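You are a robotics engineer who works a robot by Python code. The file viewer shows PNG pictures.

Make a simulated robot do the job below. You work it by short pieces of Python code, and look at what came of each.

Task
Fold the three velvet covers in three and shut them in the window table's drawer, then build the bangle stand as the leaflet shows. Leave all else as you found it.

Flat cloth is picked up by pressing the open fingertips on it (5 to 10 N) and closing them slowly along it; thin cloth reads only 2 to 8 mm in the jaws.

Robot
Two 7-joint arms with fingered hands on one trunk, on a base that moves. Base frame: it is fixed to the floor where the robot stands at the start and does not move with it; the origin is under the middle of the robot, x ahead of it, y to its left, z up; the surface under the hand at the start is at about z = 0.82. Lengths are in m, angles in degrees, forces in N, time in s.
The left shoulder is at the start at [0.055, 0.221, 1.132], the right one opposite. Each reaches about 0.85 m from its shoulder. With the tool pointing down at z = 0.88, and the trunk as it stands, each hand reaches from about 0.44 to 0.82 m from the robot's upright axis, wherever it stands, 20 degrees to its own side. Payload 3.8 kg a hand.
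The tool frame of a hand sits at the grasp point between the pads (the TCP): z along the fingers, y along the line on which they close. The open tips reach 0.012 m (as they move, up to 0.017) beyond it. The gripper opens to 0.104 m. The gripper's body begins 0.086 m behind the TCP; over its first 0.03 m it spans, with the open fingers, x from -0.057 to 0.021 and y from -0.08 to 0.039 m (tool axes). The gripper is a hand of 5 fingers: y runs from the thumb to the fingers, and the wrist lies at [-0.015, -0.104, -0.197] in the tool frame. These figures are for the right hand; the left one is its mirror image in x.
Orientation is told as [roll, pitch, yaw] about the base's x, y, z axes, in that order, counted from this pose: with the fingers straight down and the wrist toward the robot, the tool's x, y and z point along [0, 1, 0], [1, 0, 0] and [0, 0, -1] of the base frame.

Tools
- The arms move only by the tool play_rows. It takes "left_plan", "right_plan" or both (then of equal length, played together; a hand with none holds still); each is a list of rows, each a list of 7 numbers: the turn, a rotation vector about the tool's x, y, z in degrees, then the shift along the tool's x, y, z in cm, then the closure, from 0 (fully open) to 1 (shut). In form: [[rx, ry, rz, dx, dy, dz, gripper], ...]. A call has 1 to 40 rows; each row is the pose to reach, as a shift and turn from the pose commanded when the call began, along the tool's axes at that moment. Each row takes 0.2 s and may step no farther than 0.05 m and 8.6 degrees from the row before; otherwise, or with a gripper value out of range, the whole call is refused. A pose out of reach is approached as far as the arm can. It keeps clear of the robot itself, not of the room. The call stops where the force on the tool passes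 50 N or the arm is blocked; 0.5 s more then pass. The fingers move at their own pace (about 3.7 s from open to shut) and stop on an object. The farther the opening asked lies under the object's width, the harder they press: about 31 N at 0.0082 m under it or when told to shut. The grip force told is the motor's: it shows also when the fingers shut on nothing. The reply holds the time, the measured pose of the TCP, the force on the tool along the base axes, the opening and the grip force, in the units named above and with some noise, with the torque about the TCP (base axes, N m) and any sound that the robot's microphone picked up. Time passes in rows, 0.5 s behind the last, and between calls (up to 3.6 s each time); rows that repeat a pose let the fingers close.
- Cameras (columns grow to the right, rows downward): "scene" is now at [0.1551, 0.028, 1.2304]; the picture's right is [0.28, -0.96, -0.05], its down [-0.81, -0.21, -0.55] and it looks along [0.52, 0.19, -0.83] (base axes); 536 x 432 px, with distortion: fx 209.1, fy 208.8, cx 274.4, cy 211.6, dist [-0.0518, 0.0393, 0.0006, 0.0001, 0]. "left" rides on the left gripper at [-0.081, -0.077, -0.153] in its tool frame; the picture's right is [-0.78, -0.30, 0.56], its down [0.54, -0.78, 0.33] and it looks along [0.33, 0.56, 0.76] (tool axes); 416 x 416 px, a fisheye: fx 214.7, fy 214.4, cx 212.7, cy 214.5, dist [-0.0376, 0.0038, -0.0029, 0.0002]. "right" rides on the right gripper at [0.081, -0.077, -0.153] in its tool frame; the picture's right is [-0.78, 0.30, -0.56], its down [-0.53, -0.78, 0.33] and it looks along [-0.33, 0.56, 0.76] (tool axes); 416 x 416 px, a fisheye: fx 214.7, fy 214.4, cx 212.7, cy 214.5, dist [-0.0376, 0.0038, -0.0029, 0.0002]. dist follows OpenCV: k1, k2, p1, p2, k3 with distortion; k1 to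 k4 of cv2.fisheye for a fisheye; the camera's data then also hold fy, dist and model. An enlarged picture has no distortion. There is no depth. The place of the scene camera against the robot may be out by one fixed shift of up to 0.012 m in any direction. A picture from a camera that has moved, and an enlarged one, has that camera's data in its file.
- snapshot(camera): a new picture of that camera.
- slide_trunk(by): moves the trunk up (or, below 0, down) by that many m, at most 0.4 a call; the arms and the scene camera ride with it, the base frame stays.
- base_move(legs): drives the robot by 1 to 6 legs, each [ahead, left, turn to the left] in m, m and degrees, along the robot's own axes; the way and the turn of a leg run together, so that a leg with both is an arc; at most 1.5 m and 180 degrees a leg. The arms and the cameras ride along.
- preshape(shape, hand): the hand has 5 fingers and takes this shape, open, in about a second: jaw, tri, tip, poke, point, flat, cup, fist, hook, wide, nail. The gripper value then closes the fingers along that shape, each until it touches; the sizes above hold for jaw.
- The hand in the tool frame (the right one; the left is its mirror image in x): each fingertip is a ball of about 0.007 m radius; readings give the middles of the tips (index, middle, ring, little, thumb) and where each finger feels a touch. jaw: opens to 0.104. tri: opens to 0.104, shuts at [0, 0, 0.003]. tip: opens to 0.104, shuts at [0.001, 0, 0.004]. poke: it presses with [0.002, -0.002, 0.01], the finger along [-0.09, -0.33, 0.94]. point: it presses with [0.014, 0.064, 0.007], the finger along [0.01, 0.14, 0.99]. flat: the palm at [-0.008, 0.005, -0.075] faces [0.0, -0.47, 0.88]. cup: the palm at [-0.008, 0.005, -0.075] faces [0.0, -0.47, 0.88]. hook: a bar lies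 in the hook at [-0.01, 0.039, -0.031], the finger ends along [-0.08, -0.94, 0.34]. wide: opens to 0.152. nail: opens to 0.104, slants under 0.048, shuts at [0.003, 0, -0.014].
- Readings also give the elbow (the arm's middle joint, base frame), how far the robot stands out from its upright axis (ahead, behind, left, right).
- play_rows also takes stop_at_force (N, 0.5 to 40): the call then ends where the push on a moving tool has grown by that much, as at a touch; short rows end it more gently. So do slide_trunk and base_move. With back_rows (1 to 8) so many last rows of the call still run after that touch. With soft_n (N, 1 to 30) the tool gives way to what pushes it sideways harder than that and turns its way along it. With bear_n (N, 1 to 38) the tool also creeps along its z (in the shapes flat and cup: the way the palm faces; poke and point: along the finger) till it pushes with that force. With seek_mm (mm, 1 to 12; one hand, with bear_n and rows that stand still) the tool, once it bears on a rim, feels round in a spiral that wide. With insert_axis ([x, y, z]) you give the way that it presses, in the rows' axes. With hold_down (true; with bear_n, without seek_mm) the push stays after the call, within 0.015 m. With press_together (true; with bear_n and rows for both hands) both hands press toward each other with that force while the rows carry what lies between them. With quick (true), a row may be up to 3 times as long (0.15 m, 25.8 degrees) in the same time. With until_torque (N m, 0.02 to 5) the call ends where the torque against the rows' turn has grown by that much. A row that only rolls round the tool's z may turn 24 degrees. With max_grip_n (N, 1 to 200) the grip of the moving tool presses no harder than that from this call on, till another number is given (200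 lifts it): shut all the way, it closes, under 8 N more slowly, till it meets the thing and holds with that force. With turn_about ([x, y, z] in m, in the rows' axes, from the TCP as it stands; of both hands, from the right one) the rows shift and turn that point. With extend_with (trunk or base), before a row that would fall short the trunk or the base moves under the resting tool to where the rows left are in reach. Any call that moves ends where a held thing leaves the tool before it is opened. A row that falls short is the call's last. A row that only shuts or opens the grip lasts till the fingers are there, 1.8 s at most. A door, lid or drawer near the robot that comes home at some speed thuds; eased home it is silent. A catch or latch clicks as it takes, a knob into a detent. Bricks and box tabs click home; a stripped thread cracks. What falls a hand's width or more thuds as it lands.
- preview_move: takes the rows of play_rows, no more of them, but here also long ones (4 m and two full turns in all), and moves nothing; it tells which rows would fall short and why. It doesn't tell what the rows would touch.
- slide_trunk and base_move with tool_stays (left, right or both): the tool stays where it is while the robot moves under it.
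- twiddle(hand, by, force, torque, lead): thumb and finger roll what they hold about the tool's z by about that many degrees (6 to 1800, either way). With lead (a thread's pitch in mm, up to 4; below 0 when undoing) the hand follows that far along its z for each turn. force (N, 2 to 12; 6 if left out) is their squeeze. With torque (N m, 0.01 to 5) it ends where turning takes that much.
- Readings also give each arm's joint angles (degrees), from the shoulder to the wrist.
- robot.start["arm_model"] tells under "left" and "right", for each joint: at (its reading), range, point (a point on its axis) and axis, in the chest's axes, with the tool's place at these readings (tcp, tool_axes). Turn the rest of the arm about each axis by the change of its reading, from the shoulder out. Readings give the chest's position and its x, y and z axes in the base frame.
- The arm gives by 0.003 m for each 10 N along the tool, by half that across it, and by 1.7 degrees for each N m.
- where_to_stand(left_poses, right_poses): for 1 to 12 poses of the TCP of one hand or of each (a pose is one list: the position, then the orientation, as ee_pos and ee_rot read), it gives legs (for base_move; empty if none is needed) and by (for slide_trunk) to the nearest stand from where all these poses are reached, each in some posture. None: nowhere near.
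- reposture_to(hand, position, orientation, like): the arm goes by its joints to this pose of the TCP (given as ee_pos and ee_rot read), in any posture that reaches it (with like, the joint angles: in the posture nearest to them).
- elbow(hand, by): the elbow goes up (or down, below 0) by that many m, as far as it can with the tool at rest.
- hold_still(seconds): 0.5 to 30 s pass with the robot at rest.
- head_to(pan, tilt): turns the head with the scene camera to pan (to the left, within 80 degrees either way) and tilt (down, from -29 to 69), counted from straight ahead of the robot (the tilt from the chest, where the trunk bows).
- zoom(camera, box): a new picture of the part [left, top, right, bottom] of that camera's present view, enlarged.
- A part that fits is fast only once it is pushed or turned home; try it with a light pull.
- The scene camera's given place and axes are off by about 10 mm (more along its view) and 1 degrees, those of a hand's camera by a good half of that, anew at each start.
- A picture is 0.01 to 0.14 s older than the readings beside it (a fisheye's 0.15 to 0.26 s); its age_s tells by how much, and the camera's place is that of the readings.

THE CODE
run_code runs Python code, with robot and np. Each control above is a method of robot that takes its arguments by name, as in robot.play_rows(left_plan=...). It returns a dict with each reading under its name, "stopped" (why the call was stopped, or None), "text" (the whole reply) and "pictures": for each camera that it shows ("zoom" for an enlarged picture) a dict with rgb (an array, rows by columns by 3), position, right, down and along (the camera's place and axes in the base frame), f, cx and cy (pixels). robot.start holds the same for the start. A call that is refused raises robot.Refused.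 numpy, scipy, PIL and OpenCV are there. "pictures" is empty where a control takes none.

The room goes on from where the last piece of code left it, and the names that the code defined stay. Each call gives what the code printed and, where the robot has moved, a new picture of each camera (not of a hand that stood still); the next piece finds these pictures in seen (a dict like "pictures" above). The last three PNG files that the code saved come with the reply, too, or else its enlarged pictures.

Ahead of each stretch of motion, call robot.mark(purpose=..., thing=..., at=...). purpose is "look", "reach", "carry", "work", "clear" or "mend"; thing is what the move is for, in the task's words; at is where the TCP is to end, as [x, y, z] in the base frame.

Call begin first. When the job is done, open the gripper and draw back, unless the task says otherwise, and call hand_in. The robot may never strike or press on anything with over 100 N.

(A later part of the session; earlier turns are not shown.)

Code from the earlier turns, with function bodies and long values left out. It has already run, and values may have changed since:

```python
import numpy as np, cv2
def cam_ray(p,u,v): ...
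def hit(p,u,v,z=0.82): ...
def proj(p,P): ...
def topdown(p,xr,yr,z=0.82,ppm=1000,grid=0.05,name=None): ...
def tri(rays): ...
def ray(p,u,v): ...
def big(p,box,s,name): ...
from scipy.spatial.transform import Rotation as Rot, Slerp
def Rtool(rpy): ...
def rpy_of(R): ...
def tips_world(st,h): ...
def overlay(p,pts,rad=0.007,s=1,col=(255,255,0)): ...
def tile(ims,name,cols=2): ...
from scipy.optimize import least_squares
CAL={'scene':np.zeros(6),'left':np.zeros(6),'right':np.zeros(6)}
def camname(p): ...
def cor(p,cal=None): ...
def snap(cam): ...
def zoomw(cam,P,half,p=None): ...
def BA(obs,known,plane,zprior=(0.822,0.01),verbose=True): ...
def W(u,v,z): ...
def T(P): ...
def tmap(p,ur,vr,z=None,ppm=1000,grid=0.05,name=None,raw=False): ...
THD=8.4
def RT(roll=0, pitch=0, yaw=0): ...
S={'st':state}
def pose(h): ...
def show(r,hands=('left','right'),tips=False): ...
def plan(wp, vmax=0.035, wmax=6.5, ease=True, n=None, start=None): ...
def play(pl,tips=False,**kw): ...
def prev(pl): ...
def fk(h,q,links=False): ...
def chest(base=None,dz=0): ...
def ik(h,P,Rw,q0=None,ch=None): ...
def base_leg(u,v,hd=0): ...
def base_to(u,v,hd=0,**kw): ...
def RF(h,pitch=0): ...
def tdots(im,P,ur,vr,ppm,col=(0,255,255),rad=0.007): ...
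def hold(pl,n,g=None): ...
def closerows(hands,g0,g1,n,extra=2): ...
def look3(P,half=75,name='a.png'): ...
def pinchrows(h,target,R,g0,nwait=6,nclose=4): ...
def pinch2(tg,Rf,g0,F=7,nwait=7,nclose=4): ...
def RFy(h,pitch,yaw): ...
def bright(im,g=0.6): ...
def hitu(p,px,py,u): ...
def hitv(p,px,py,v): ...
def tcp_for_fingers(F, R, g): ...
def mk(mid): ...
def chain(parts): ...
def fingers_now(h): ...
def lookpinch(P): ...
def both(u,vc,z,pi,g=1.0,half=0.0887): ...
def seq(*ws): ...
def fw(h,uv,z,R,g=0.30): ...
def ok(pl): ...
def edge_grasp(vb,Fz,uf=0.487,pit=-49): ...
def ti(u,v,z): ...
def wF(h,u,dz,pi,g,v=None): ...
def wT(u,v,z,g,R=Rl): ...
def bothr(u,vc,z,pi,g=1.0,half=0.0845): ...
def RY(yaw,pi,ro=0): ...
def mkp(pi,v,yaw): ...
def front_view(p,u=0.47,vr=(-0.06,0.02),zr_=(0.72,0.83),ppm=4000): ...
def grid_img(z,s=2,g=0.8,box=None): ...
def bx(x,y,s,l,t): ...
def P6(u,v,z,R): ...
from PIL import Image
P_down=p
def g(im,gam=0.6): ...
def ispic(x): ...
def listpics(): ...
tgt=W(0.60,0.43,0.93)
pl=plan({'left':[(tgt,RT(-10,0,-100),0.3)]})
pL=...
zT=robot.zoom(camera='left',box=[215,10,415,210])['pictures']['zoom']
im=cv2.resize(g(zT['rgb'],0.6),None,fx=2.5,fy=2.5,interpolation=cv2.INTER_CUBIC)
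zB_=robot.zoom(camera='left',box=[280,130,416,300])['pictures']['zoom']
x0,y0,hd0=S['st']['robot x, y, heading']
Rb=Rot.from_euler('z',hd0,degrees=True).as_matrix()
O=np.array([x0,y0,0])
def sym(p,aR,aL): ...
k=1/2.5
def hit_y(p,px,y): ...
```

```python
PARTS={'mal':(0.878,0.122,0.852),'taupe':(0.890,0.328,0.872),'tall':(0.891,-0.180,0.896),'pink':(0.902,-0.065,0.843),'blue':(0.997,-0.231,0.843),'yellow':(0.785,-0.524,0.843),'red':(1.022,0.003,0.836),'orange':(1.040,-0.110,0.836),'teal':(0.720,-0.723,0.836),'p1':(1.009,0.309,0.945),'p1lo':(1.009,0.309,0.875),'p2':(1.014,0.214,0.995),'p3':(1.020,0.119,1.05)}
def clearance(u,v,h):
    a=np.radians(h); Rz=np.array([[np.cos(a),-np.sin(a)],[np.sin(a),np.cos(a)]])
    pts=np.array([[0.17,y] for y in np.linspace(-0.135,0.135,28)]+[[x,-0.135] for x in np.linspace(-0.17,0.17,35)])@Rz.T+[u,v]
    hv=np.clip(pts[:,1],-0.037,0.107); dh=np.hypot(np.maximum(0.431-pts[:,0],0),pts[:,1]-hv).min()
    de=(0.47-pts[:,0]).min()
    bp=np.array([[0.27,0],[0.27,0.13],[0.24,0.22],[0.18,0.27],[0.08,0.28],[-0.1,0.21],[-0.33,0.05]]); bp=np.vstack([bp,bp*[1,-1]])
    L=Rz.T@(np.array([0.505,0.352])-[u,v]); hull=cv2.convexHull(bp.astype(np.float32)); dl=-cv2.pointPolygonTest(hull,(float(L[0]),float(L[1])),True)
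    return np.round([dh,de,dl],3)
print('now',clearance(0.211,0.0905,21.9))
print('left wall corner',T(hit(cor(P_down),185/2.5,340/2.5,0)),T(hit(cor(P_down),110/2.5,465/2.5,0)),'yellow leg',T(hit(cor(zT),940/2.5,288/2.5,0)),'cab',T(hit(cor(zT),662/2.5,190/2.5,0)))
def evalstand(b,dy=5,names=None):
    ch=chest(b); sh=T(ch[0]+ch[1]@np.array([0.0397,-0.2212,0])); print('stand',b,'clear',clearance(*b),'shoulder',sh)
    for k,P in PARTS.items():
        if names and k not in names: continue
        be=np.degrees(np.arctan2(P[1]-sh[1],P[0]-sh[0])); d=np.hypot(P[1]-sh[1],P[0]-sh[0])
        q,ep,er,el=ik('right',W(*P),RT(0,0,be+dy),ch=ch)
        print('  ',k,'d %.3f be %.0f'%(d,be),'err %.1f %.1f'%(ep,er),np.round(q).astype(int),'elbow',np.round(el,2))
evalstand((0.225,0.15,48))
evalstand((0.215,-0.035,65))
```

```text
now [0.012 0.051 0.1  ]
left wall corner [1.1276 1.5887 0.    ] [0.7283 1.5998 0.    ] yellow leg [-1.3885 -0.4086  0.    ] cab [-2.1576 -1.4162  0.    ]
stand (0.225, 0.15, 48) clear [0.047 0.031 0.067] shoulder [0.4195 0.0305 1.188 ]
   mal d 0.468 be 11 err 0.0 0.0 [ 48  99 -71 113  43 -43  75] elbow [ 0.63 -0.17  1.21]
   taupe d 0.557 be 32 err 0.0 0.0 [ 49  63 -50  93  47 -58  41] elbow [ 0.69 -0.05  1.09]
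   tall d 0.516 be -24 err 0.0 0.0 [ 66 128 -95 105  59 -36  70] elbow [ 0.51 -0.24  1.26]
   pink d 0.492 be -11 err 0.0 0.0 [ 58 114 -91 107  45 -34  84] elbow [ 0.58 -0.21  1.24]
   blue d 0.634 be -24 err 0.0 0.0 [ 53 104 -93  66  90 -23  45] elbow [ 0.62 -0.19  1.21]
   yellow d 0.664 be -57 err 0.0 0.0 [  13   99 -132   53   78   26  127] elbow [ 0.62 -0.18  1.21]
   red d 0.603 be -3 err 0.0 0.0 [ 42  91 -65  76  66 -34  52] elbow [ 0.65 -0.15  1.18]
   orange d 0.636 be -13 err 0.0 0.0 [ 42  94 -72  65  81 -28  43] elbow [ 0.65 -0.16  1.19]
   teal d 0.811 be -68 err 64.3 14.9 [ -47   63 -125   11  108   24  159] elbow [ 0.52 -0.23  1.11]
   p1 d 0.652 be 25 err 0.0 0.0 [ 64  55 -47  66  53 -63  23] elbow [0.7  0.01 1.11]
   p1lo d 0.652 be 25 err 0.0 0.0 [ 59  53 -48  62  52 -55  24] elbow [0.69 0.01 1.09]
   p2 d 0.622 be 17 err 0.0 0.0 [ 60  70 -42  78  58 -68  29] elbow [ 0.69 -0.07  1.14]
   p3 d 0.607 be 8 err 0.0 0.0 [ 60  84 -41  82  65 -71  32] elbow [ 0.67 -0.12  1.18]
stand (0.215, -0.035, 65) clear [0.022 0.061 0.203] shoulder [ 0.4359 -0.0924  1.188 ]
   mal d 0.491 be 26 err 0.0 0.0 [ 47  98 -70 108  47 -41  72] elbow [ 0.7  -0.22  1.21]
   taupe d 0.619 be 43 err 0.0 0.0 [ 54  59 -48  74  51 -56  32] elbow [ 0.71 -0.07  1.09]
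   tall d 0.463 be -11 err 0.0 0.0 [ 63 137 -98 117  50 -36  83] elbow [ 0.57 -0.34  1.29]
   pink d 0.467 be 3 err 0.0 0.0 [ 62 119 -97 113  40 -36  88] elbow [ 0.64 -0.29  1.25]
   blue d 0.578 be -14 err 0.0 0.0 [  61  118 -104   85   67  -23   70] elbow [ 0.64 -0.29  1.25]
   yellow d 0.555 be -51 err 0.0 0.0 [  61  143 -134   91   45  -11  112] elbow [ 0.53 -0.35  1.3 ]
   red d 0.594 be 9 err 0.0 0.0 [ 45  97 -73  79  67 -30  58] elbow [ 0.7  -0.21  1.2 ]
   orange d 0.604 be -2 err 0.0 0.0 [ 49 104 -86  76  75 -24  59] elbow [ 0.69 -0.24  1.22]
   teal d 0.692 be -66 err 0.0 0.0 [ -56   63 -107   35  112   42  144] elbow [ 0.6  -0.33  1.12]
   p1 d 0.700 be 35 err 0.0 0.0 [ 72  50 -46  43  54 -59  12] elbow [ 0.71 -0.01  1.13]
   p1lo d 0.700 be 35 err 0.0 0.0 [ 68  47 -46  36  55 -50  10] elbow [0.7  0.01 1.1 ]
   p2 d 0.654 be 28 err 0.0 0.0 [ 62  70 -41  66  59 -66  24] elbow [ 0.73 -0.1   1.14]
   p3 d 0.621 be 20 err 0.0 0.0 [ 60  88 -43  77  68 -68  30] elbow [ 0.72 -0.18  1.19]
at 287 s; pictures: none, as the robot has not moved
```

```python
def legs_via(stands):
    x,y,h=S['st']['robot x, y, heading']; legs=[]; path=[]
    for u,v,hd in stands:
        d=W(u,v,0)[:2]-[x,y]; dt=THD+hd-h; a=np.radians(h+dt/2); k=1/np.sinc(dt/360)
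        lg=[float(k*(np.cos(a)*d[0]+np.sin(a)*d[1])),float(k*(-np.sin(a)*d[0]+np.cos(a)*d[1])),float(dt)]; legs.append(lg)
        for i in range(20):
            b=np.radians(h+dt/40); x+=(np.cos(b)*lg[0]-np.sin(b)*lg[1])/20; y+=(np.sin(b)*lg[0]+np.cos(b)*lg[1])/20; h+=dt/20
            path.append((*T([x,y,0])[:2],h-THD))
    return legs,np.array(path)
legs,path=legs_via([(0.198,0.135,32),(0.224,0.168,44)])
C=np.array([clearance(*b) for b in path]); print(np.round(legs,3)); print(C[::3]); print(C.min(0))
if C.min(0)[0]>=0.011 and C.min(0)[1]>0.025 and C.min(0)[2]>0.04:
    robot.mark(purpose='mend',thing='stand clear of the drawer handle, in reach of the bangle stand',at=pose('right')[0].tolist())
    r=robot.base_move(legs=legs,tool_stays='right'); show(r)
    x,y,h=r['robot x, y, heading']; print('base uv',T([x,y,0])[:2],h-THD,r['chest position'])
```

```text
[[ 0.009  0.046 10.1  ]
 [ 0.041  0.01  12.   ]]
[[0.012 0.051 0.101]
 [0.012 0.051 0.103]
 [0.012 0.051 0.104]
 [0.013 0.052 0.105]
 [0.014 0.053 0.106]
 [0.015 0.054 0.106]
 [0.017 0.056 0.106]
 [0.018 0.053 0.102]
 [0.024 0.048 0.096]
 [0.03  0.044 0.089]
 [0.036 0.04  0.083]
 [0.042 0.036 0.075]
 [0.048 0.033 0.068]
 [0.053 0.03  0.06 ]]
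[0.012 0.03  0.06 ]
t 292.0 stopped: None
  left uvz [0.4549 0.6278 0.9304] rpy [ -9.4  -3.9 -77.3] F [-0.6, -0.1, -0.2] w 0.0731 g 0.1 q [57.1, 33.0, -37.0, 71.9, 98.6, -107.6, -89.9]
  right uvz [0.7954 0.0763 0.9482] rpy [ 0.2  0.8 26.4] F [-0.4, 0.0, -0.3] w 0.0966 g 0.1 q [46.1, 124.4, -63.9, 132.4, 65.4, -31.8, 54.1]
  > stops so far: 1
base uv [0.2312 0.1681] 44.1 [0.1991, 0.1966, 1.1919]
at 292 s; pictures: scene, left
```

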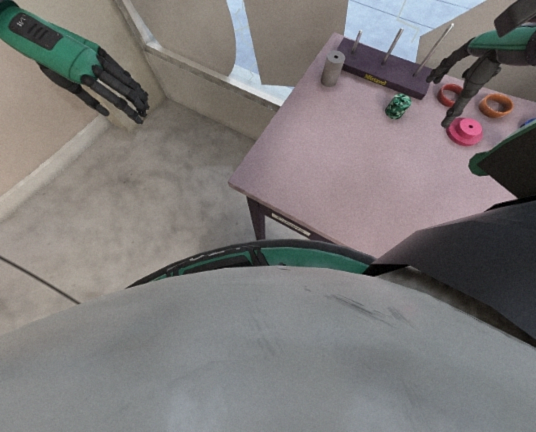

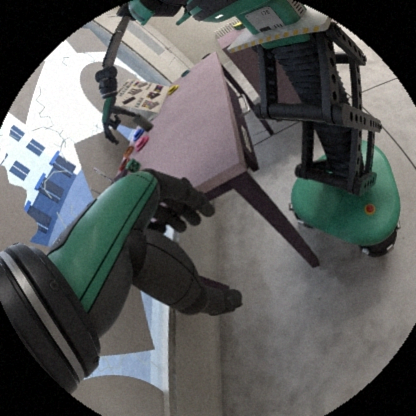

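```python
robot.mark(purpose='look',thing='bangle stand and its parts',at=pose('right')[0].tolist())
r=robot.head_to(pan=-44,tilt=32); show(r)
print(r['right_elbow'],T(r['right_elbow']))
def gridim(z,s=2,gam=0.75,step=50):
    im=cv2.resize(g(z['rgb'],gam),None,fx=s,fy=s,interpolation=cv2.INTER_CUBIC)
    return im
sA=snap('scene'); rA=snap('right')
zs=zoomw('scene',W(0.97,0.215,0.88),46,sA); zr=zoomw('right',W(0.96,0.2,0.87),85,rA); zm=zoomw('right',W(0.878,0.122,0.85),35,rA)
Image.fromarray(gridim(zs)).save('a.png'); Image.fromarray(gridim(zr,2.5)).save('b.png'); Image.fromarray(gridim(zm)).save('c.png')
A0=dict(zs=zs,zr=zr,zm=zm,sA=sA,rA=rA)
```

```text
t 294.6 stopped: None
  left uvz [0.4549 0.6277 0.9305] rpy [ -9.4  -3.9 -77.3] F [-0.4, -0.1, -0.2] w 0.0731 g 0.0 q [57.1, 33.0, -37.0, 71.9, 98.6, -107.6, -89.9]
  right uvz [0.7954 0.0761 0.9481] rpy [ 0.2  0.8 26.4] F [-0.2, 0.2, -0.4] w 0.0966 g 0.1 q [46.1, 124.4, -63.9, 132.4, 65.4, -31.8, 54.1]
  > stops so far: 1
[0.5519, -0.127, 1.3059] [ 0.5274 -0.2063  1.3059]
at 297 s; pictures: scene, a.png, b.png, c.png
```

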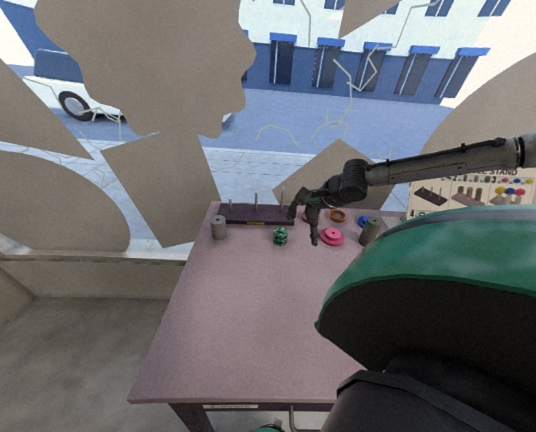

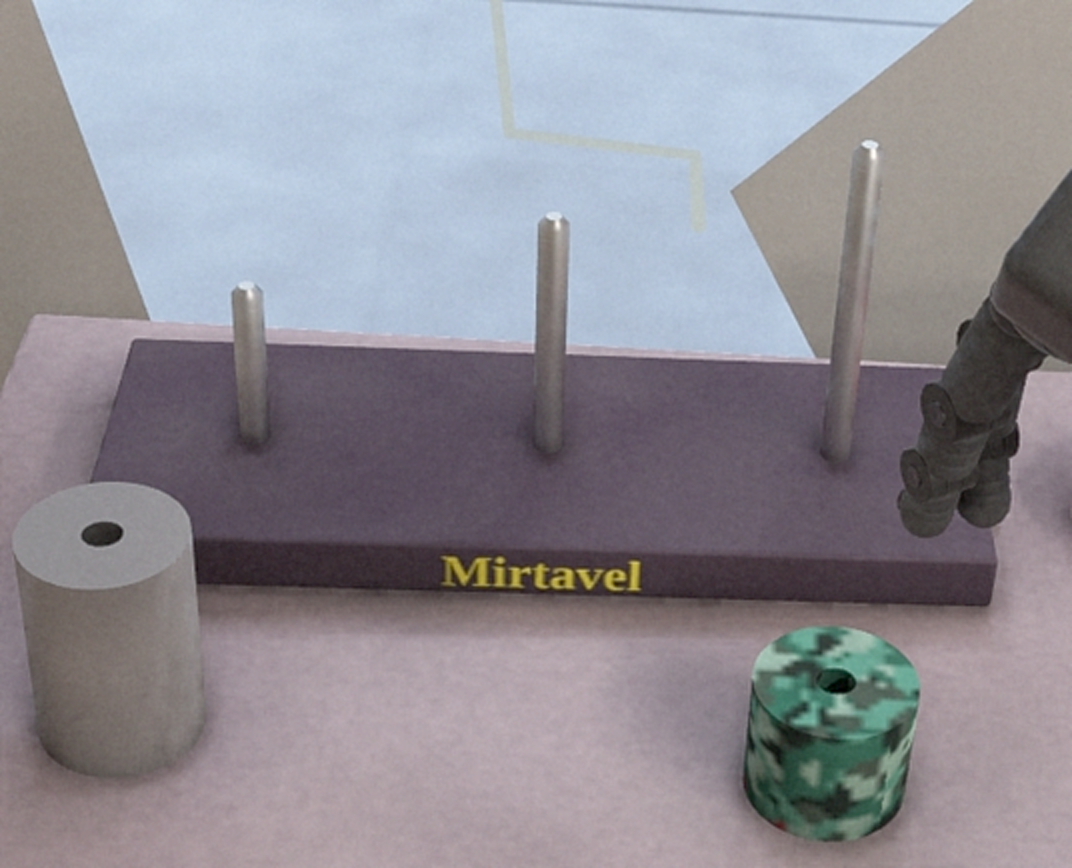

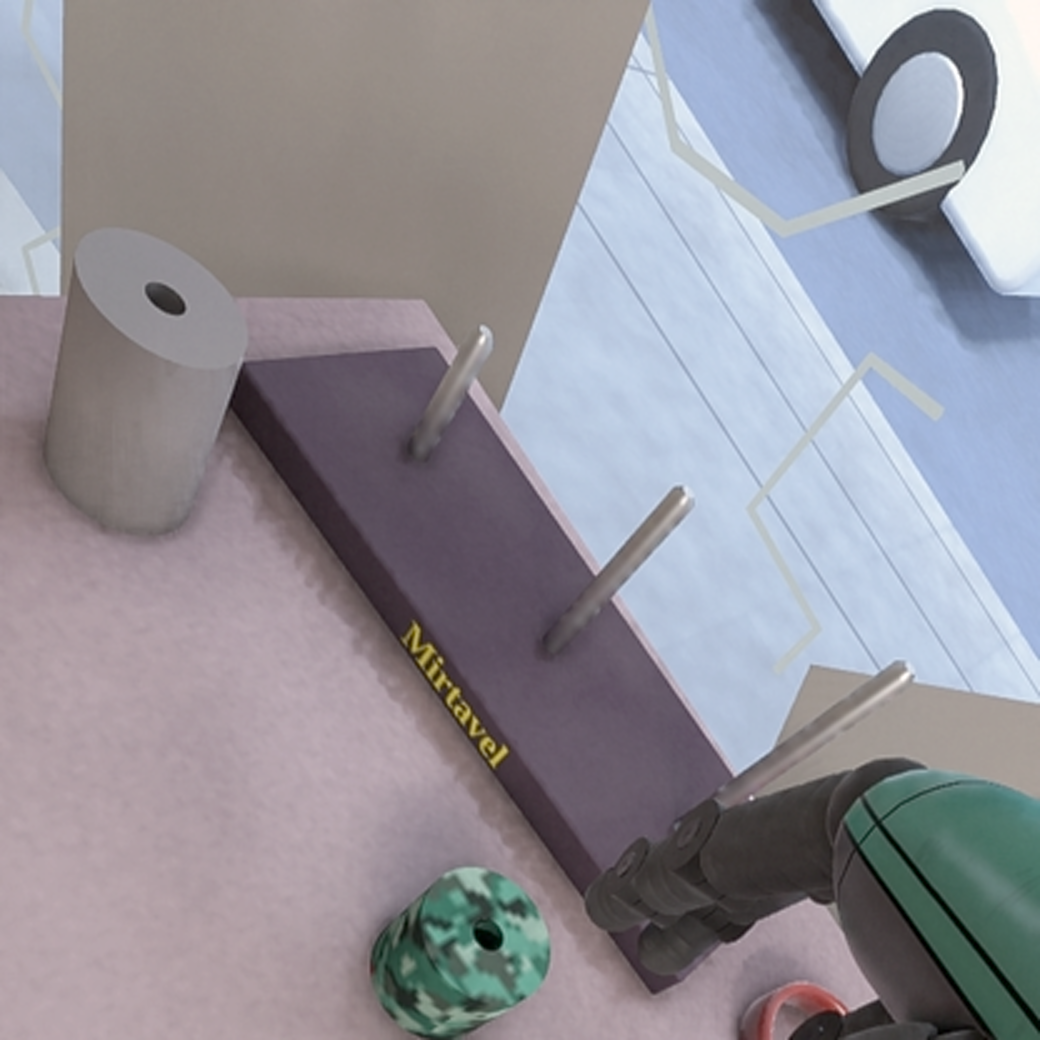

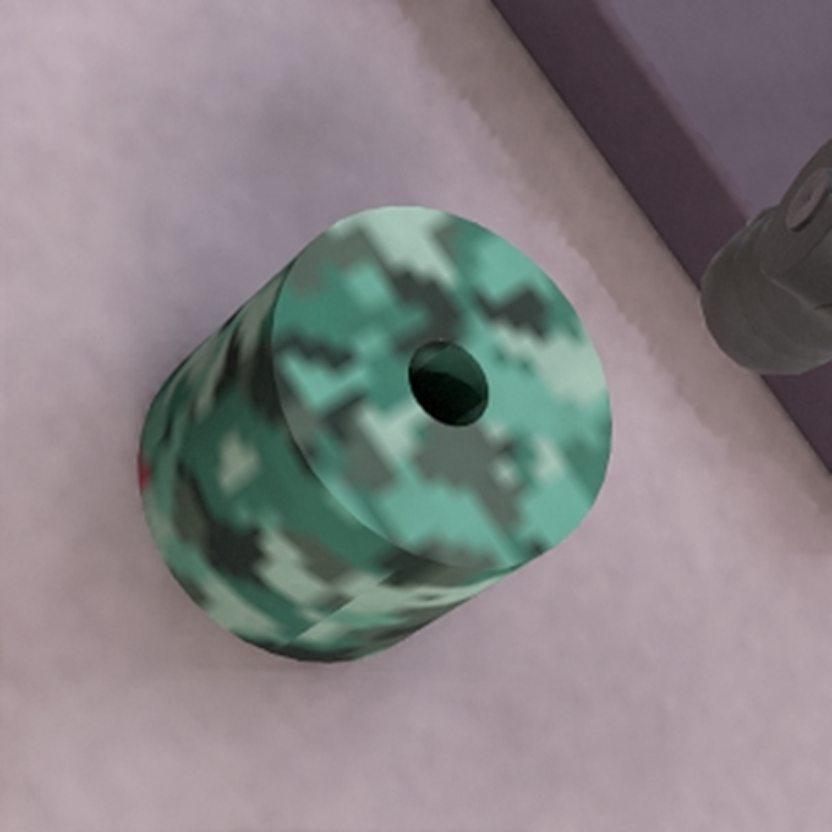

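```python
from scipy.ndimage import map_coordinates
def px(x,y,s): return ((x+.5)/s-.5,(y+.5)/s-.5)
def rayp(p,x,y,s=1):
    q=cor(p); return (np.array(q['position']),cam_ray(q,*px(x,y,s)))
def hitp(p,x,y,z,s=1): return T(hit(cor(p),*px(x,y,s),z))
def cylpts(q,c,r,z0,z1,n=48,ax=None,parts='tsb'):
    # visible outline of an upright cylinder: top rim, two sides, near half of the bottom rim; c in base frame (x,y) at height z1
    ax=np.array([0,0,1.]) if ax is None else ax/np.linalg.norm(ax)
    Ct=np.array([c[0],c[1],z1]); Cb=Ct-ax*(z1-z0)
    d=np.array(q['position'])-Ct; d-=ax*(d@ax); D=np.linalg.norm(d); e1=d/D; e2=np.cross(ax,e1); a0=np.arccos(r/D)
    P=[];Tn=[];lab=[]
    if 't' in parts:
        for a in np.linspace(-np.pi,np.pi,n,endpoint=False):
            P.append(Ct+r*(np.cos(a)*e1+np.sin(a)*e2)); Tn.append(-np.sin(a)*e1+np.cos(a)*e2); lab.append('tn' if abs(a)<a0 else 'tf')
    if 's' in parts:
        for sg in (1,-1):
            for t in np.linspace(0.05,0.95,n//3):
                P.append(Cb+(Ct-Cb)*t+r*(np.cos(a0)*e1+sg*np.sin(a0)*e2)); Tn.append(-sg*ax); lab.append('s')
    if 'b' in parts:
        for a in np.linspace(-a0,a0,n//2):
            P.append(Cb+r*(np.cos(a)*e1+np.sin(a)*e2)); Tn.append(-np.sin(a)*e1+np.cos(a)*e2); lab.append('b')
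    return np.array(P),np.array(Tn),np.array(lab)
def edge_search(p,q,P,Tn,w):
    a=proj(q,P); b=proj(q,P+Tn*1e-4); t=b-a; t/=np.linalg.norm(t,axis=1,keepdims=True); nrm=np.stack([t[:,1],-t[:,0]],1)
    if '_f' not in p: p['_f']=cv2.GaussianBlur(p['rgb'].astype(np.float32),(0,0),0.9)
    s=np.arange(-w-1,w+1.01,0.25); pts=a[:,None]+s[None,:,None]*nrm[:,None]
    prof=0
    for dt in (-1.5,0,1.5):
        pp=pts+dt*t[:,None]
        prof=prof+np.stack([map_coordinates(p['_f'][...,k],[pp[...,1],pp[...,0]],order=1,mode='nearest') for k in range(3)],-1)/3
    gr=np.linalg.norm(prof[:,8:]-prof[:,:-8],axis=-1); ss=s[4:-4]; i=(gr*np.exp(-0.5*(ss/(1.2*w))**2)).argmax(1)
    H,Wd=p['rgb'].shape[:2]; good=(gr[np.arange(len(i)),i]>6)&(i>0)&(i<len(ss)-1)&(a[:,0]>3)&(a[:,1]>3)&(a[:,0]<Wd-4)&(a[:,1]<H-4)
    return a+ss[i][:,None]*nrm,nrm,good
def fitmodel(ps,model,x0,sig,ws=(10,6,3,2),skip=(),draw=None):
    # model(q,x)->P,Tn,lab ; x0 start, sig prior widths
    x=np.array(x0,float); x0=x.copy(); sig=np.array(sig,float); qs=[cor(p) for p in ps]
    for w in ws:
        ms=[]
        for p,q in zip(ps,qs):
            P,Tn,lab=model(q,x); e,n,gd=edge_search(p,q,P,Tn,w); gd&=~np.isin(lab,skip); ms.append((e,n,gd))
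        def f(y):
            return np.concatenate([(((proj(q,model(q,y)[0])-e)*n).sum(1))[gd] for q,(e,n,gd) in zip(qs,ms)]+[(y-x0)/sig*0.5])
        s=least_squares(f,x,loss='cauchy',f_scale=max(0.5,w/6),x_scale=1e-3,diff_step=None); x=s.x
    res=s.fun[:-len(x)]; inl=(abs(res)<0.8).mean()
    ims=[]
    for p,q in zip(ps,qs):
        im=cv2.resize(g(p['rgb'],0.75),None,fx=2,fy=2,interpolation=cv2.INTER_CUBIC)
        for a in proj(q,model(q,x)[0]): cv2.circle(im,(int(a[0]*2+1),int(a[1]*2+1)),1,(255,255,0),-1)
        ims.append(im)
    return x,round(float(inl),2),ims
def cylmodel(parts='tsb'):
    return lambda q,x: cylpts(q,W(x[0],x[1],0),x[2],x[3],x[4],parts=parts)
def savetile(ims,name,h=700):
    ims=[cv2.resize(i,(int(i.shape[1]*h/i.shape[0]),h),interpolation=cv2.INTER_AREA) for i in ims]; Image.fromarray(np.hstack(ims)).save(name)
print('mal hole',hitp(zm,448,383,0.865,2),hitp(zs,836,680,0.865,2))
print('taupe hole',hitp(zr,165,298,0.895,2.5),hitp(zs,101,533,0.895,2))
for nm,a,b,z in [('p1',(246,286),(484,331),0.901),('p2',(553,215),(684,492),0.930),('p3',(869,144),(906,667),0.959)]:
    print(nm,hitp(zs,*a,z,2),hitp(zr,*b,z,2.5))
c=hitp(zm,448,383,0.865,2)
x,inl,i1=fitmodel([zm],cylmodel(),[c[0],c[1],0.021,0.821,0.865],[.02,.02,.01,1e-5,.01],skip=('tn',)); print('mal right',np.round(x,4),inl)
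c=hitp(zs,836,680,0.865,2)
x,inl,i2=fitmodel([zs],cylmodel(),[c[0],c[1],0.021,0.821,0.865],[.02,.02,.01,1e-5,.01],skip=('tn',)); print('mal scene',np.round(x,4),inl)
c=hitp(zs,101,533,0.895,2)
x,inl,i3=fitmodel([zs],cylmodel(),[c[0],c[1],0.021,0.821,0.895],[.02,.02,.01,1e-5,.01]); print('taupe scene',np.round(x,4),inl)
c=hitp(zr,165,298,0.895,2.5)
x,inl,i4=fitmodel([zr],cylmodel(),[c[0],c[1],0.021,0.821,0.895],[.02,.02,.01,1e-5,.01]); print('taupe right',np.round(x,4),inl)
savetile(i1+i2,'a.png'); savetile(i3+i4,'b.png')
```

```text
mal hole [0.8732 0.1234 0.865 ] [0.8834 0.1253 0.865 ]
taupe hole [0.8847 0.3213 0.895 ] [0.8944 0.3304 0.895 ]
p1 [1.0142 0.3107 0.901 ] [0.9984 0.3025 0.901 ]
p2 [1.0199 0.2155 0.93  ] [0.9984 0.2094 0.93  ]
p3 [1.0248 0.1196 0.959 ] [0.9992 0.1182 0.959 ]
mal right [0.8771 0.124  0.0233 0.821  0.86  ] 0.91
mal scene [0.8878 0.125  0.0239 0.821  0.8608] 0.96
taupe scene [0.8949 0.3303 0.0239 0.821  0.8944] 0.88
taupe right [0.8873 0.3243 0.0234 0.821  0.8922] 0.84
at 297 s; pictures: a.png, b.png
```

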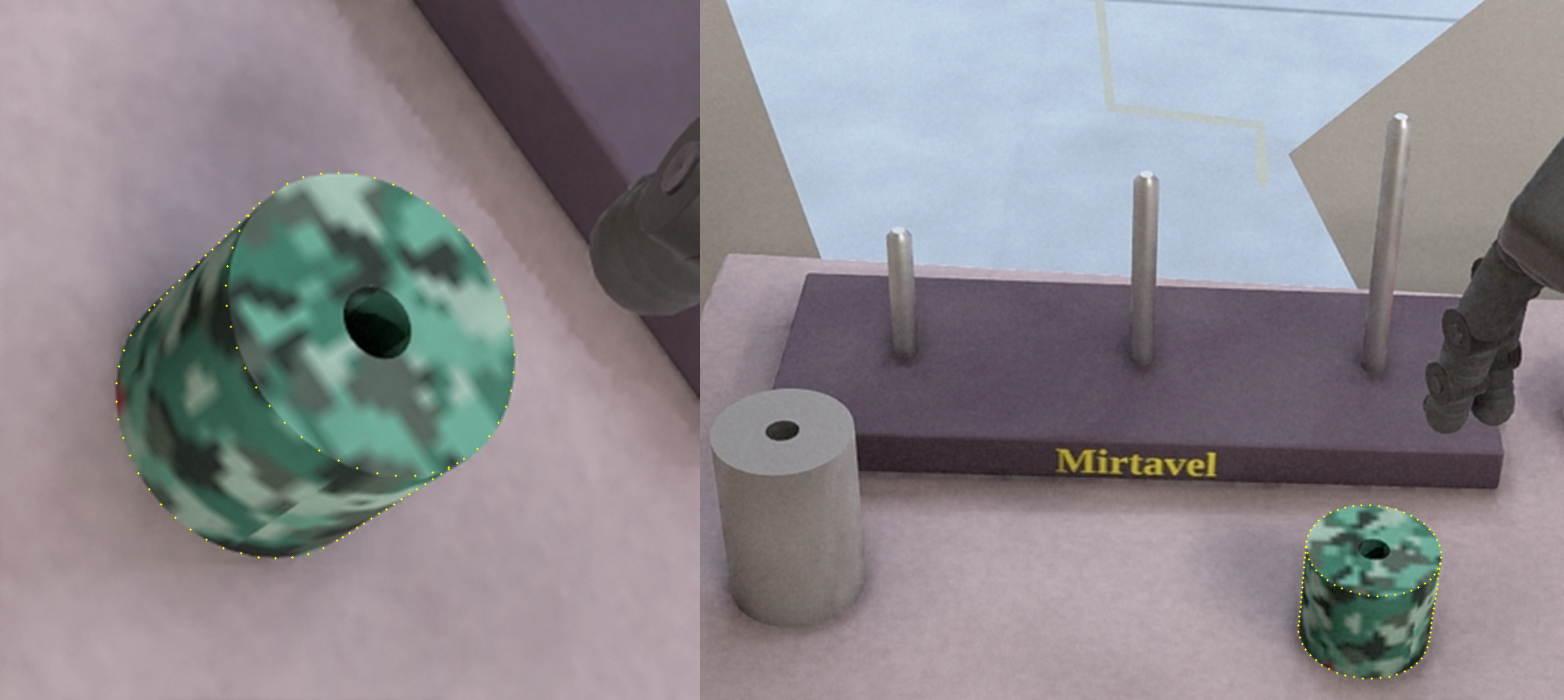

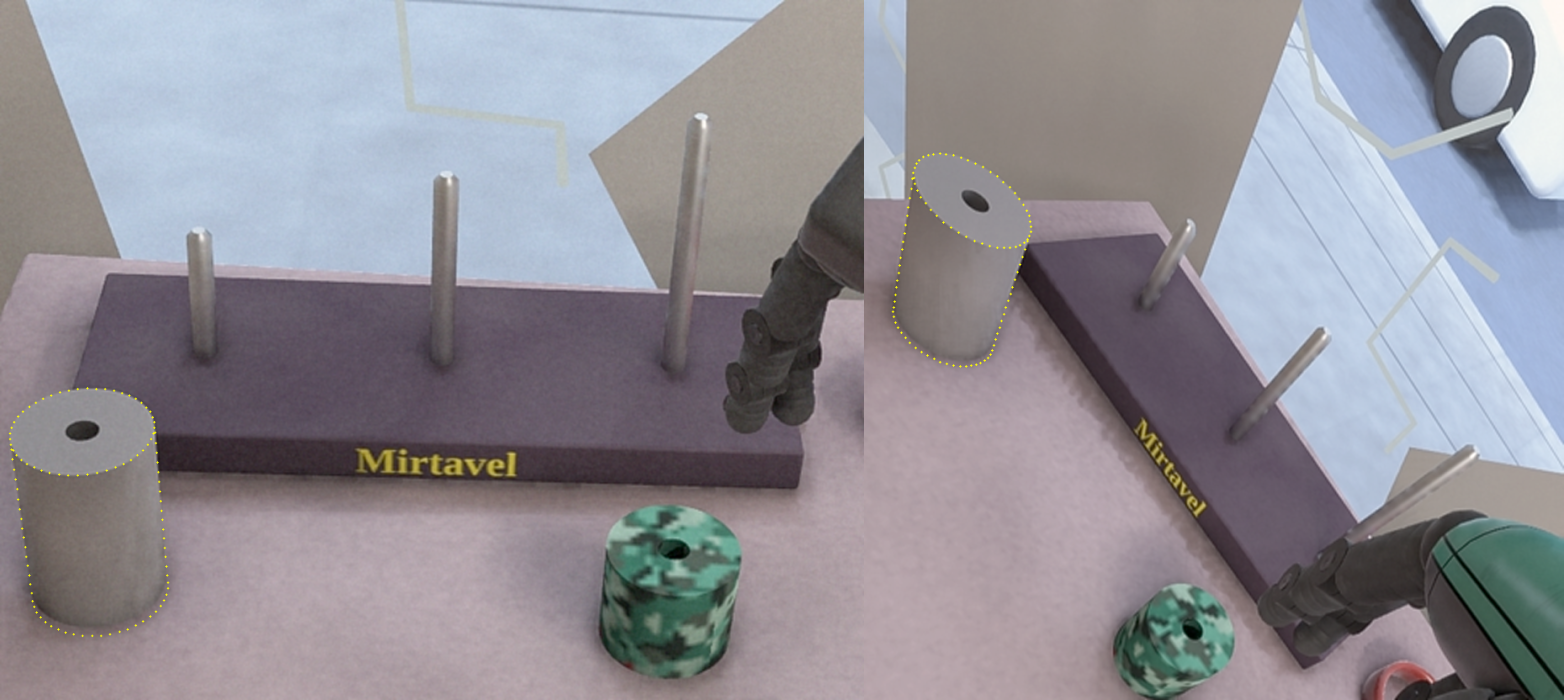

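```python
tg=W(0.880,0.124,0.849)
lp=W(0.711,0.532,0.89)
pl=plan({'right':[(W(0.872,0.120,0.905),RT(0,0,25),0.12),(tg,RT(0,0,25),0.2)],'left':[(W(0.66,0.555,0.90),RT(-2,0,-47),0.3),(lp,RT(0,0,-40),0.3)]},vmax=0.03)
if ok(pl):
    robot.mark(purpose='reach',thing='short green sleeve',at=tg.tolist())
    r=play(pl,tips=True)
    zr=zoomw('right',W(0.88,0.124,0.845),60); zs=zoomw('scene',W(0.88,0.124,0.85),46)
    x,inl,i1=fitmodel([zr],cylmodel(),[0.878,0.124,0.0235,0.821,0.861],[.02,.02,.01,1e-5,.01],ws=(14,8,4,2),skip=('tn',)); print('mal right',np.round(x,4),inl)
    savetile(i1+[gridim(zs)],'a.png')
```

```text
preview 12 rows: every row is in reach
t 303.3 stopped: None
  right uvz [0.8802 0.1243 0.849 ] rpy [ 0.   0.  24.9] F [-0.1, 0.0, -0.2] w 0.0829 g 0.1 q [38.2, 96.0, -60.2, 108.9, 50.0, -36.1, 59.2]
    tips [[0.0086, 0.0481, 0.005], [-0.0088, 0.0483, 0.0039], [-0.0248, -0.0066, -0.0557], [-0.0378, -0.0079, -0.0623], [0.0003, -0.049, 0.0026]]
  left uvz [0.7114 0.5323 0.8904] rpy [ -0.1  -0.1 -40.1] F [-0.8, -0.1, -0.5] w 0.0731 g 0.1 q [74.4, -2.9, -55.2, 35.7, 79.8, -69.9, -58.2]
    tips [[-0.006, 0.0444, 0.0039], [0.011, 0.0441, 0.003], [0.0278, 0.0442, -0.0003], [0.0421, 0.0452, -0.0129], [-0.0007, -0.044, 0.0033]]
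  > left joints allow a turn about the tool's z of: [0.0, -130.0]
  > right joints allow a turn about the tool's z of: [150.0, -10.0]
  > stops so far: 1
mal right [0.8785 0.1247 0.023  0.821  0.8593] 0.92
at 303 s; pictures: scene, right, left, a.png
```

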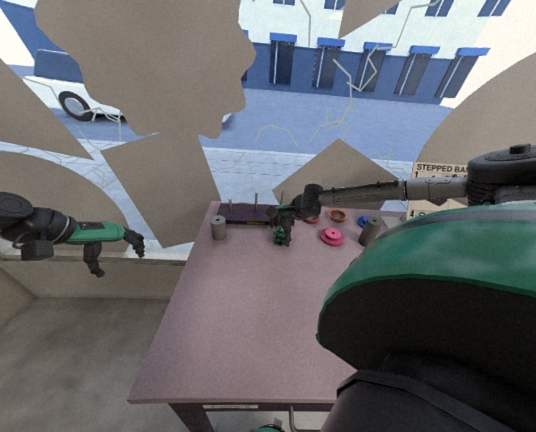

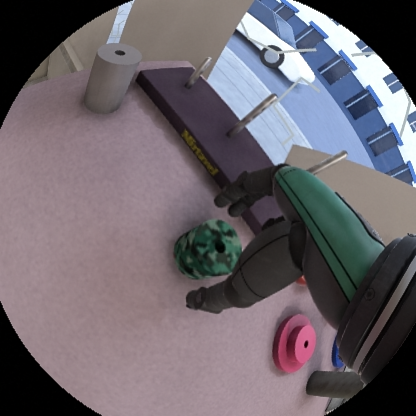

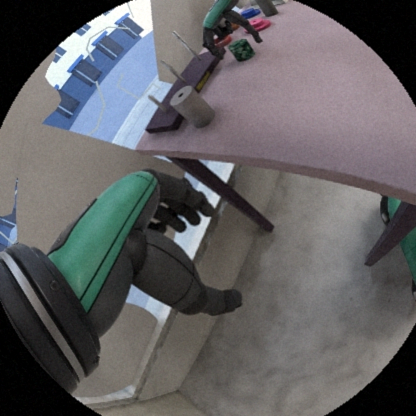

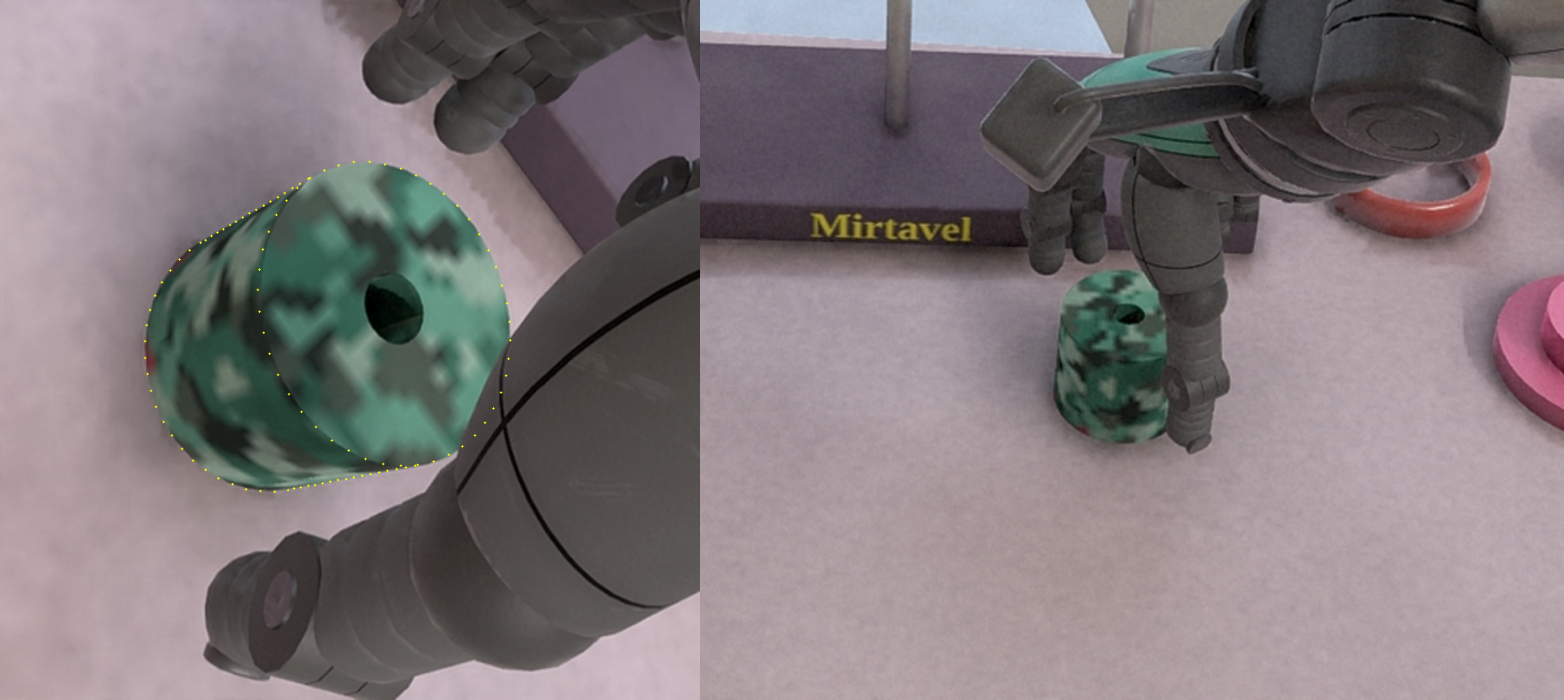

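```python
A1=dict(zr=zr,zs=zs,st=S['st'])
x,inl,i1=fitmodel([A0['zm'],zr],cylmodel(),[0.880,0.124,0.0235,0.818,0.858],[.02,.02,.01,.02,.02],ws=(10,6,3,2),skip=('tn',)); print('mal joint',np.round(x,4),inl)
tw=tips_world(S['st'],'right'); print('tips',T(tw))
Image.fromarray(overlay(cor(zr),tw,0.007,s=2)).save('a.png')
rB=snap('right'); lB=snap('left')
zp=zoomw('right',W(1.01,0.214,0.90),85,rB); zl=zoomw('left',W(1.01,0.214,0.89),50,lB)
Image.fromarray(gridim(zp,2.5)).save('b.png'); Image.fromarray(gridim(zl,2.5)).save('c.png')
A1.update(zp=zp,zl=zl,rB=rB,lB=lB)
print(CAL)
```

```text
mal joint [0.8802 0.1242 0.0235 0.8161 0.8564] 0.73
tips [[0.9202 0.1523 0.844 ]
 [0.9277 0.1366 0.8451]
 [0.8846 0.099  0.9047]
 [0.8889 0.0866 0.9113]
 [0.8356 0.1039 0.8464]]
{'scene': array([0.0048, 0.0081, 0.0033, 0.0159, 0.0053, 0.0033]), 'left': array([-0.0122, -0.0037,  0.0012, -0.0009,  0.0028,  0.0073]), 'right': array([ 0.0014, -0.0042,  0.0032, -0.0001,  0.0076,  0.0073])}
at 303 s; pictures: a.png, b.png, c.png
```

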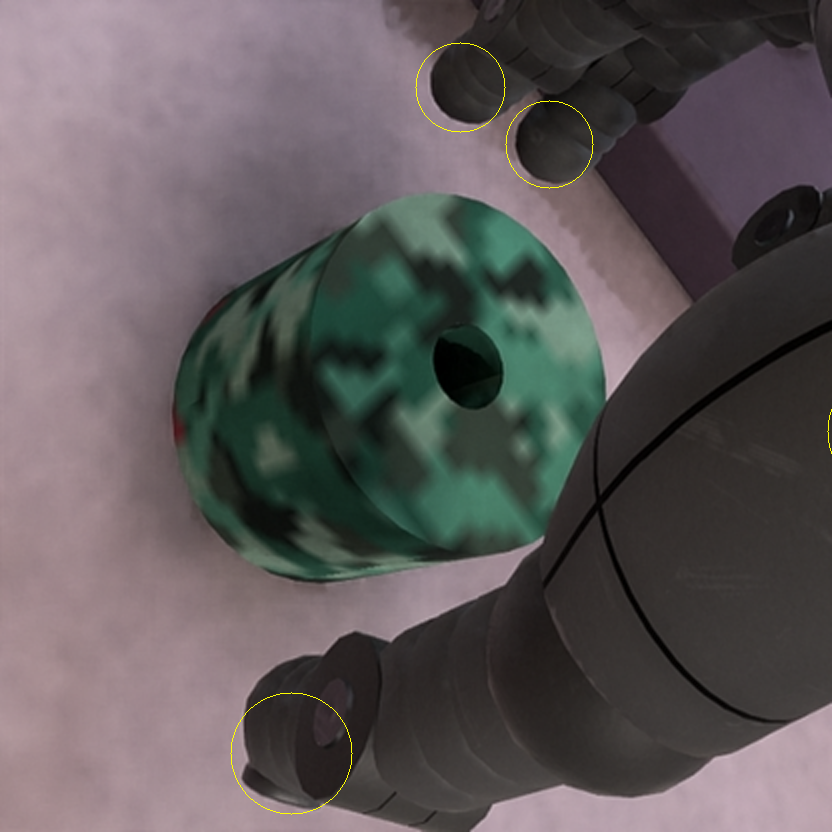

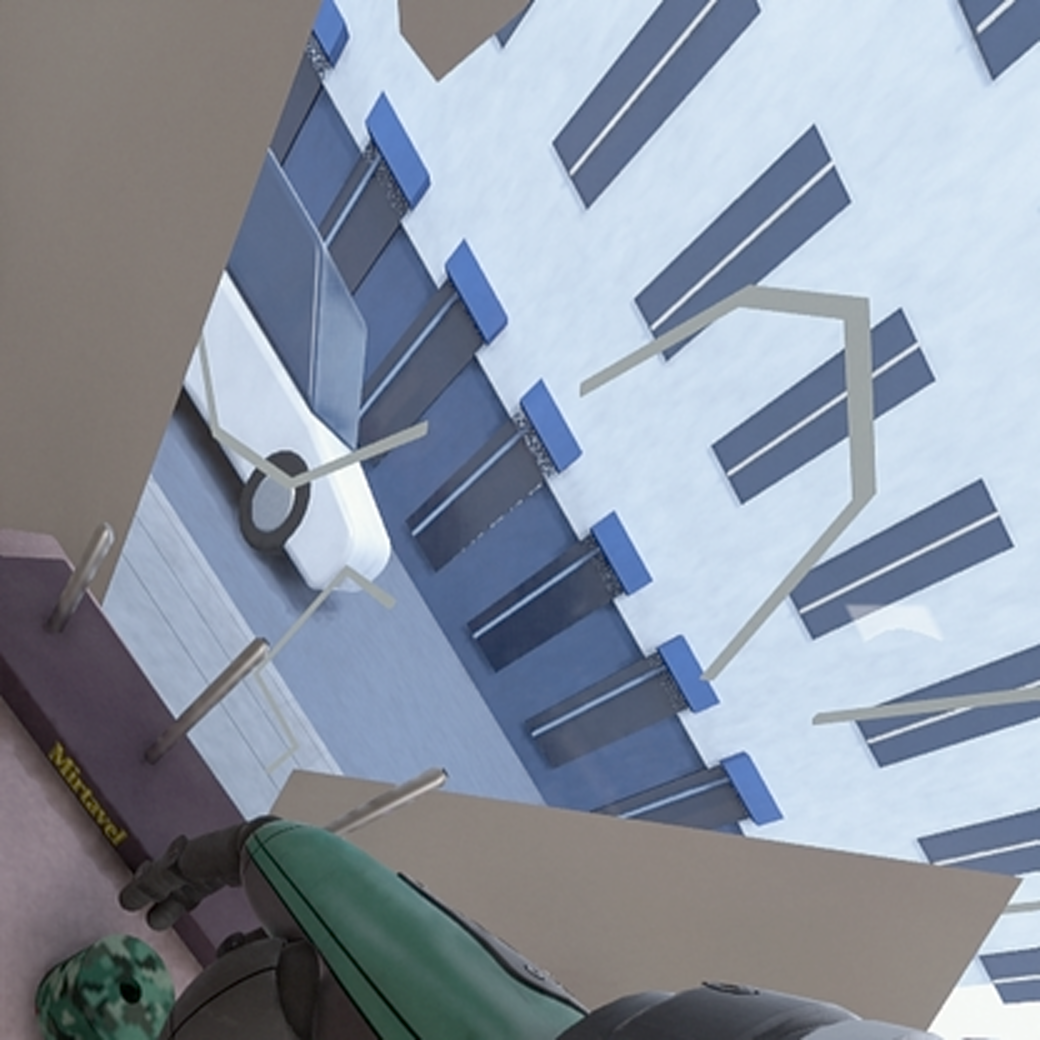

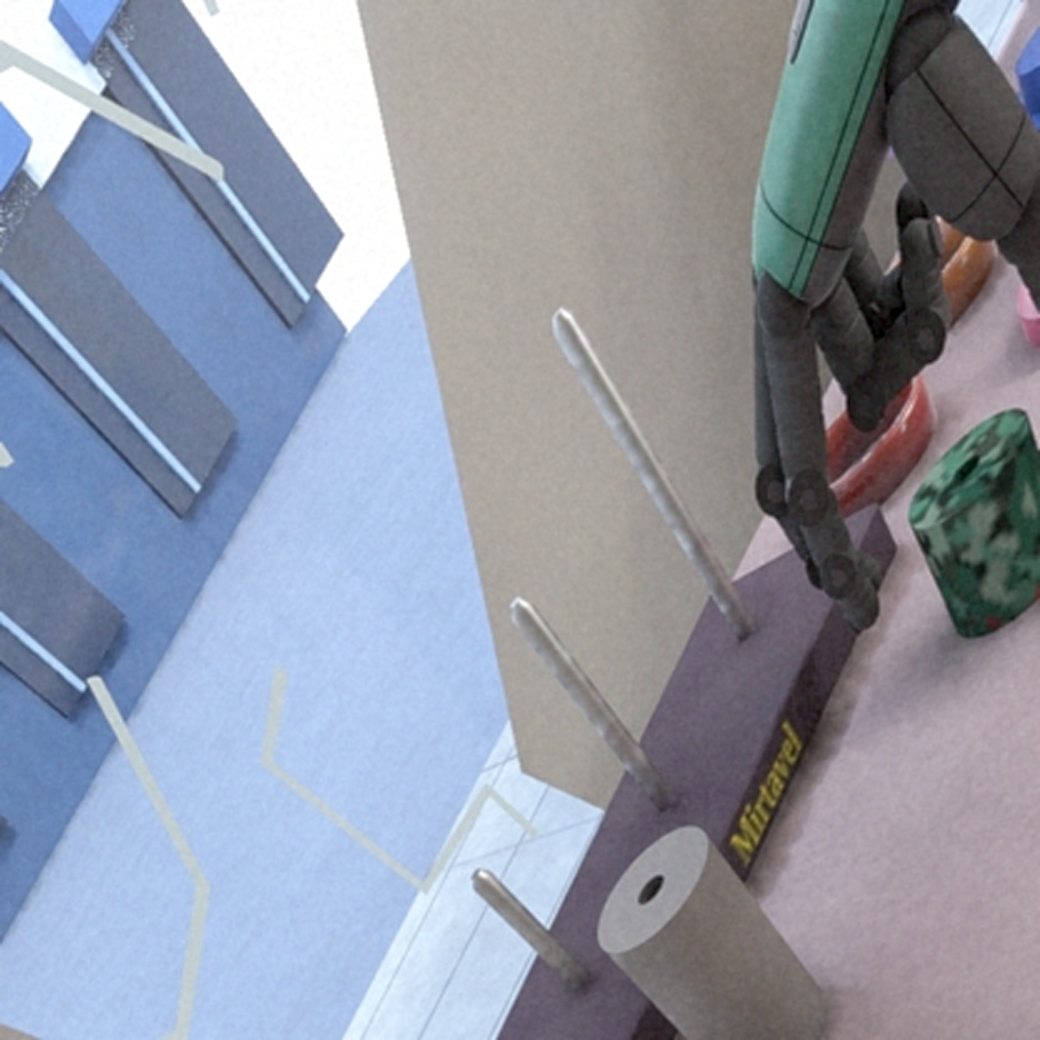

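```python
obs={'p1':[(A0['zs'],246,286,2),(A0['zr'],484,331,2.5),(A1['zp'],107,527,2.5),(A1['zl'],479,874,2.5)],
     'p2':[(A0['zs'],553,215,2),(A0['zr'],684,492,2.5),(A1['zp'],265,644,2.5),(A1['zl'],518,603,2.5)],
     'p3':[(A0['zs'],869,144,2),(A0['zr'],906,667,2.5),(A1['zp'],445,774,2.5),(A1['zl'],560,312,2.5)]}
for k,o in obs.items():
    rs=[rayp(*a) for a in o]
    for nm,ix in [('all',[0,1,2,3]),('right',[1,2]),('right+left',[1,2,3]),('scene+left',[0,3])]:
        X,e=tri([rs[i] for i in ix]); print(k,nm,T(X),np.round(np.array(e)*1000,1))
robot.mark(purpose='reach',thing='short green sleeve',at=W(0.880,0.124,0.847).tolist())
pl={'right_plan':[[0,0,0,0,0,0.2,1.0]]*4}
r=play(pl,tips=True,max_grip_n=14)
```

```text
p1 all [1.0133 0.3105 0.8967] [4.2 4.3 3.9 4. ]
p1 right [1.0103 0.3095 0.8937] [0.5 0.5]
p1 right+left [1.0118 0.3102 0.8958] [2.8 2.6 5.4]
p1 scene+left [1.0146 0.3108 0.9006] [0.1 0.1]
p2 all [1.0184 0.2146 0.9252] [5.  5.3 4.4 4.5]
p2 right [1.008  0.2118 0.9245] [0.9 0.9]
p2 right+left [1.0163 0.2142 0.9243] [3.5 3.  6.1]
p2 scene+left [1.0188 0.2153 0.9302] [0.4 0.4]
p3 all [1.0222 0.1182 0.9548] [5.1 5.5 4.5 4.7]
p3 right [1.0123 0.1182 0.9528] [0.6 0.6]
p3 right+left [1.0194 0.1183 0.9539] [3.6 3.2 6.3]
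p3 scene+left [1.0218 0.1197 0.9601] [0.5 0.5]
t 304.6 stopped: None
  right uvz [0.8795 0.1246 0.8475] rpy [ 0.   0.  24.9] F [-0.4, 0.2, -0.4] w 0.0546 g 0.1 q [38.1, 95.9, -60.3, 108.9, 49.6, -36.0, 59.5]
    tips [[0.0076, 0.0354, 0.0039], [-0.0091, 0.031, 0.0041], [-0.0251, -0.0068, -0.0552], [-0.0378, -0.0079, -0.0623], [0.0, -0.0365, 0.0031]]
  > left_mean force: [-0.7, -0.28, -0.4]
  > right_mean force: [-0.5, 0.24, -0.38]
  > right joints allow a turn about the tool's z of: [150.0, -10.0]
  > stops so far: 1
at 305 s; pictures: scene, right
```

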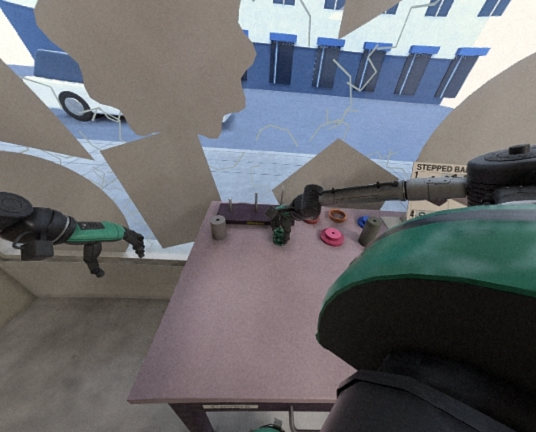

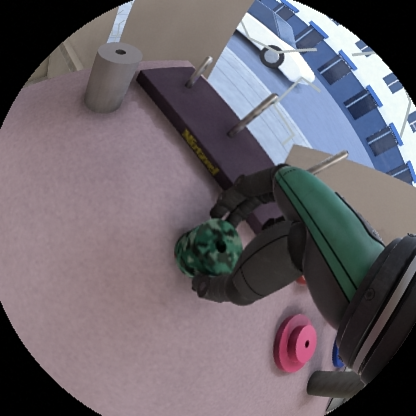

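```python
r=play({'right_plan':[[0,0,0,0,0,0,1.0]]*3},tips=True)
print([l for l in r['text'].split('\n') if 'touch' in l or 'fingertips' in l])
zr=zoomw('right',W(0.88,0.124,0.845),50)
x,inl,i1=fitmodel([zr],cylmodel(),[0.880,0.124,0.0235,0.816,0.856],[.02,.02,1e-5,.01,.01],ws=(10,6,3,2),skip=('tn',)); print('mal right',np.round(x,4),inl)
savetile(i1,'a.png',832)
```

```text
t 306.0 stopped: None
  right uvz [0.8795 0.1246 0.8474] rpy [ 0.   0.  24.9] F [-0.7, 0.1, -0.5] w 0.0367 g 14.1 q [38.1, 95.8, -60.3, 108.9, 49.6, -36.0, 59.5]
    tips [[0.0085, 0.0238, 0.0034], [-0.009, 0.0243, 0.0045], [-0.0245, -0.0071, -0.0607], [-0.0359, -0.0079, -0.0665], [-0.0003, -0.0303, 0.0031]]
  > left_mean force: [-0.68, -0.28, -0.42]
  > right_mean force: [-0.51, 0.27, -0.3]
  > right_touch: [[0.007, 0.0188, 0.004], [-0.0078, 0.0185, 0.0031], -, -, [-0.0003, -0.0252, 0.0032]]
  > right joints allow a turn about the tool's z of: [150.0, -10.0]
  > stops so far: 1
['left_fingertips: [[-0.006, 0.0444, 0.0039], [0.011, 0.0441, 0.003], [0.0278, 0.0442, -0.0003], [0.0421, 0.0452, -0.0129], [-0.0007, -0.044, 0.0033]]', 'right_fingertips: [[0.0085, 0.0238, 0.0034], [-0.009, 0.0243, 0.0045], [-0.0245, -0.0071, -0.0607], [-0.0359, -0.0079, -0.0665], [-0.0003, -0.0303, 0.0031]]', 'right_touch: [[0.007, 0.0188, 0.004], [-0.0078, 0.0185, 0.0031], -, -, [-0.0003, -0.0252, 0.0032]]']
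mal right [0.8849 0.1234 0.0235 0.8094 0.851 ] 0.58
at 306 s; pictures: scene, right, a.png
```

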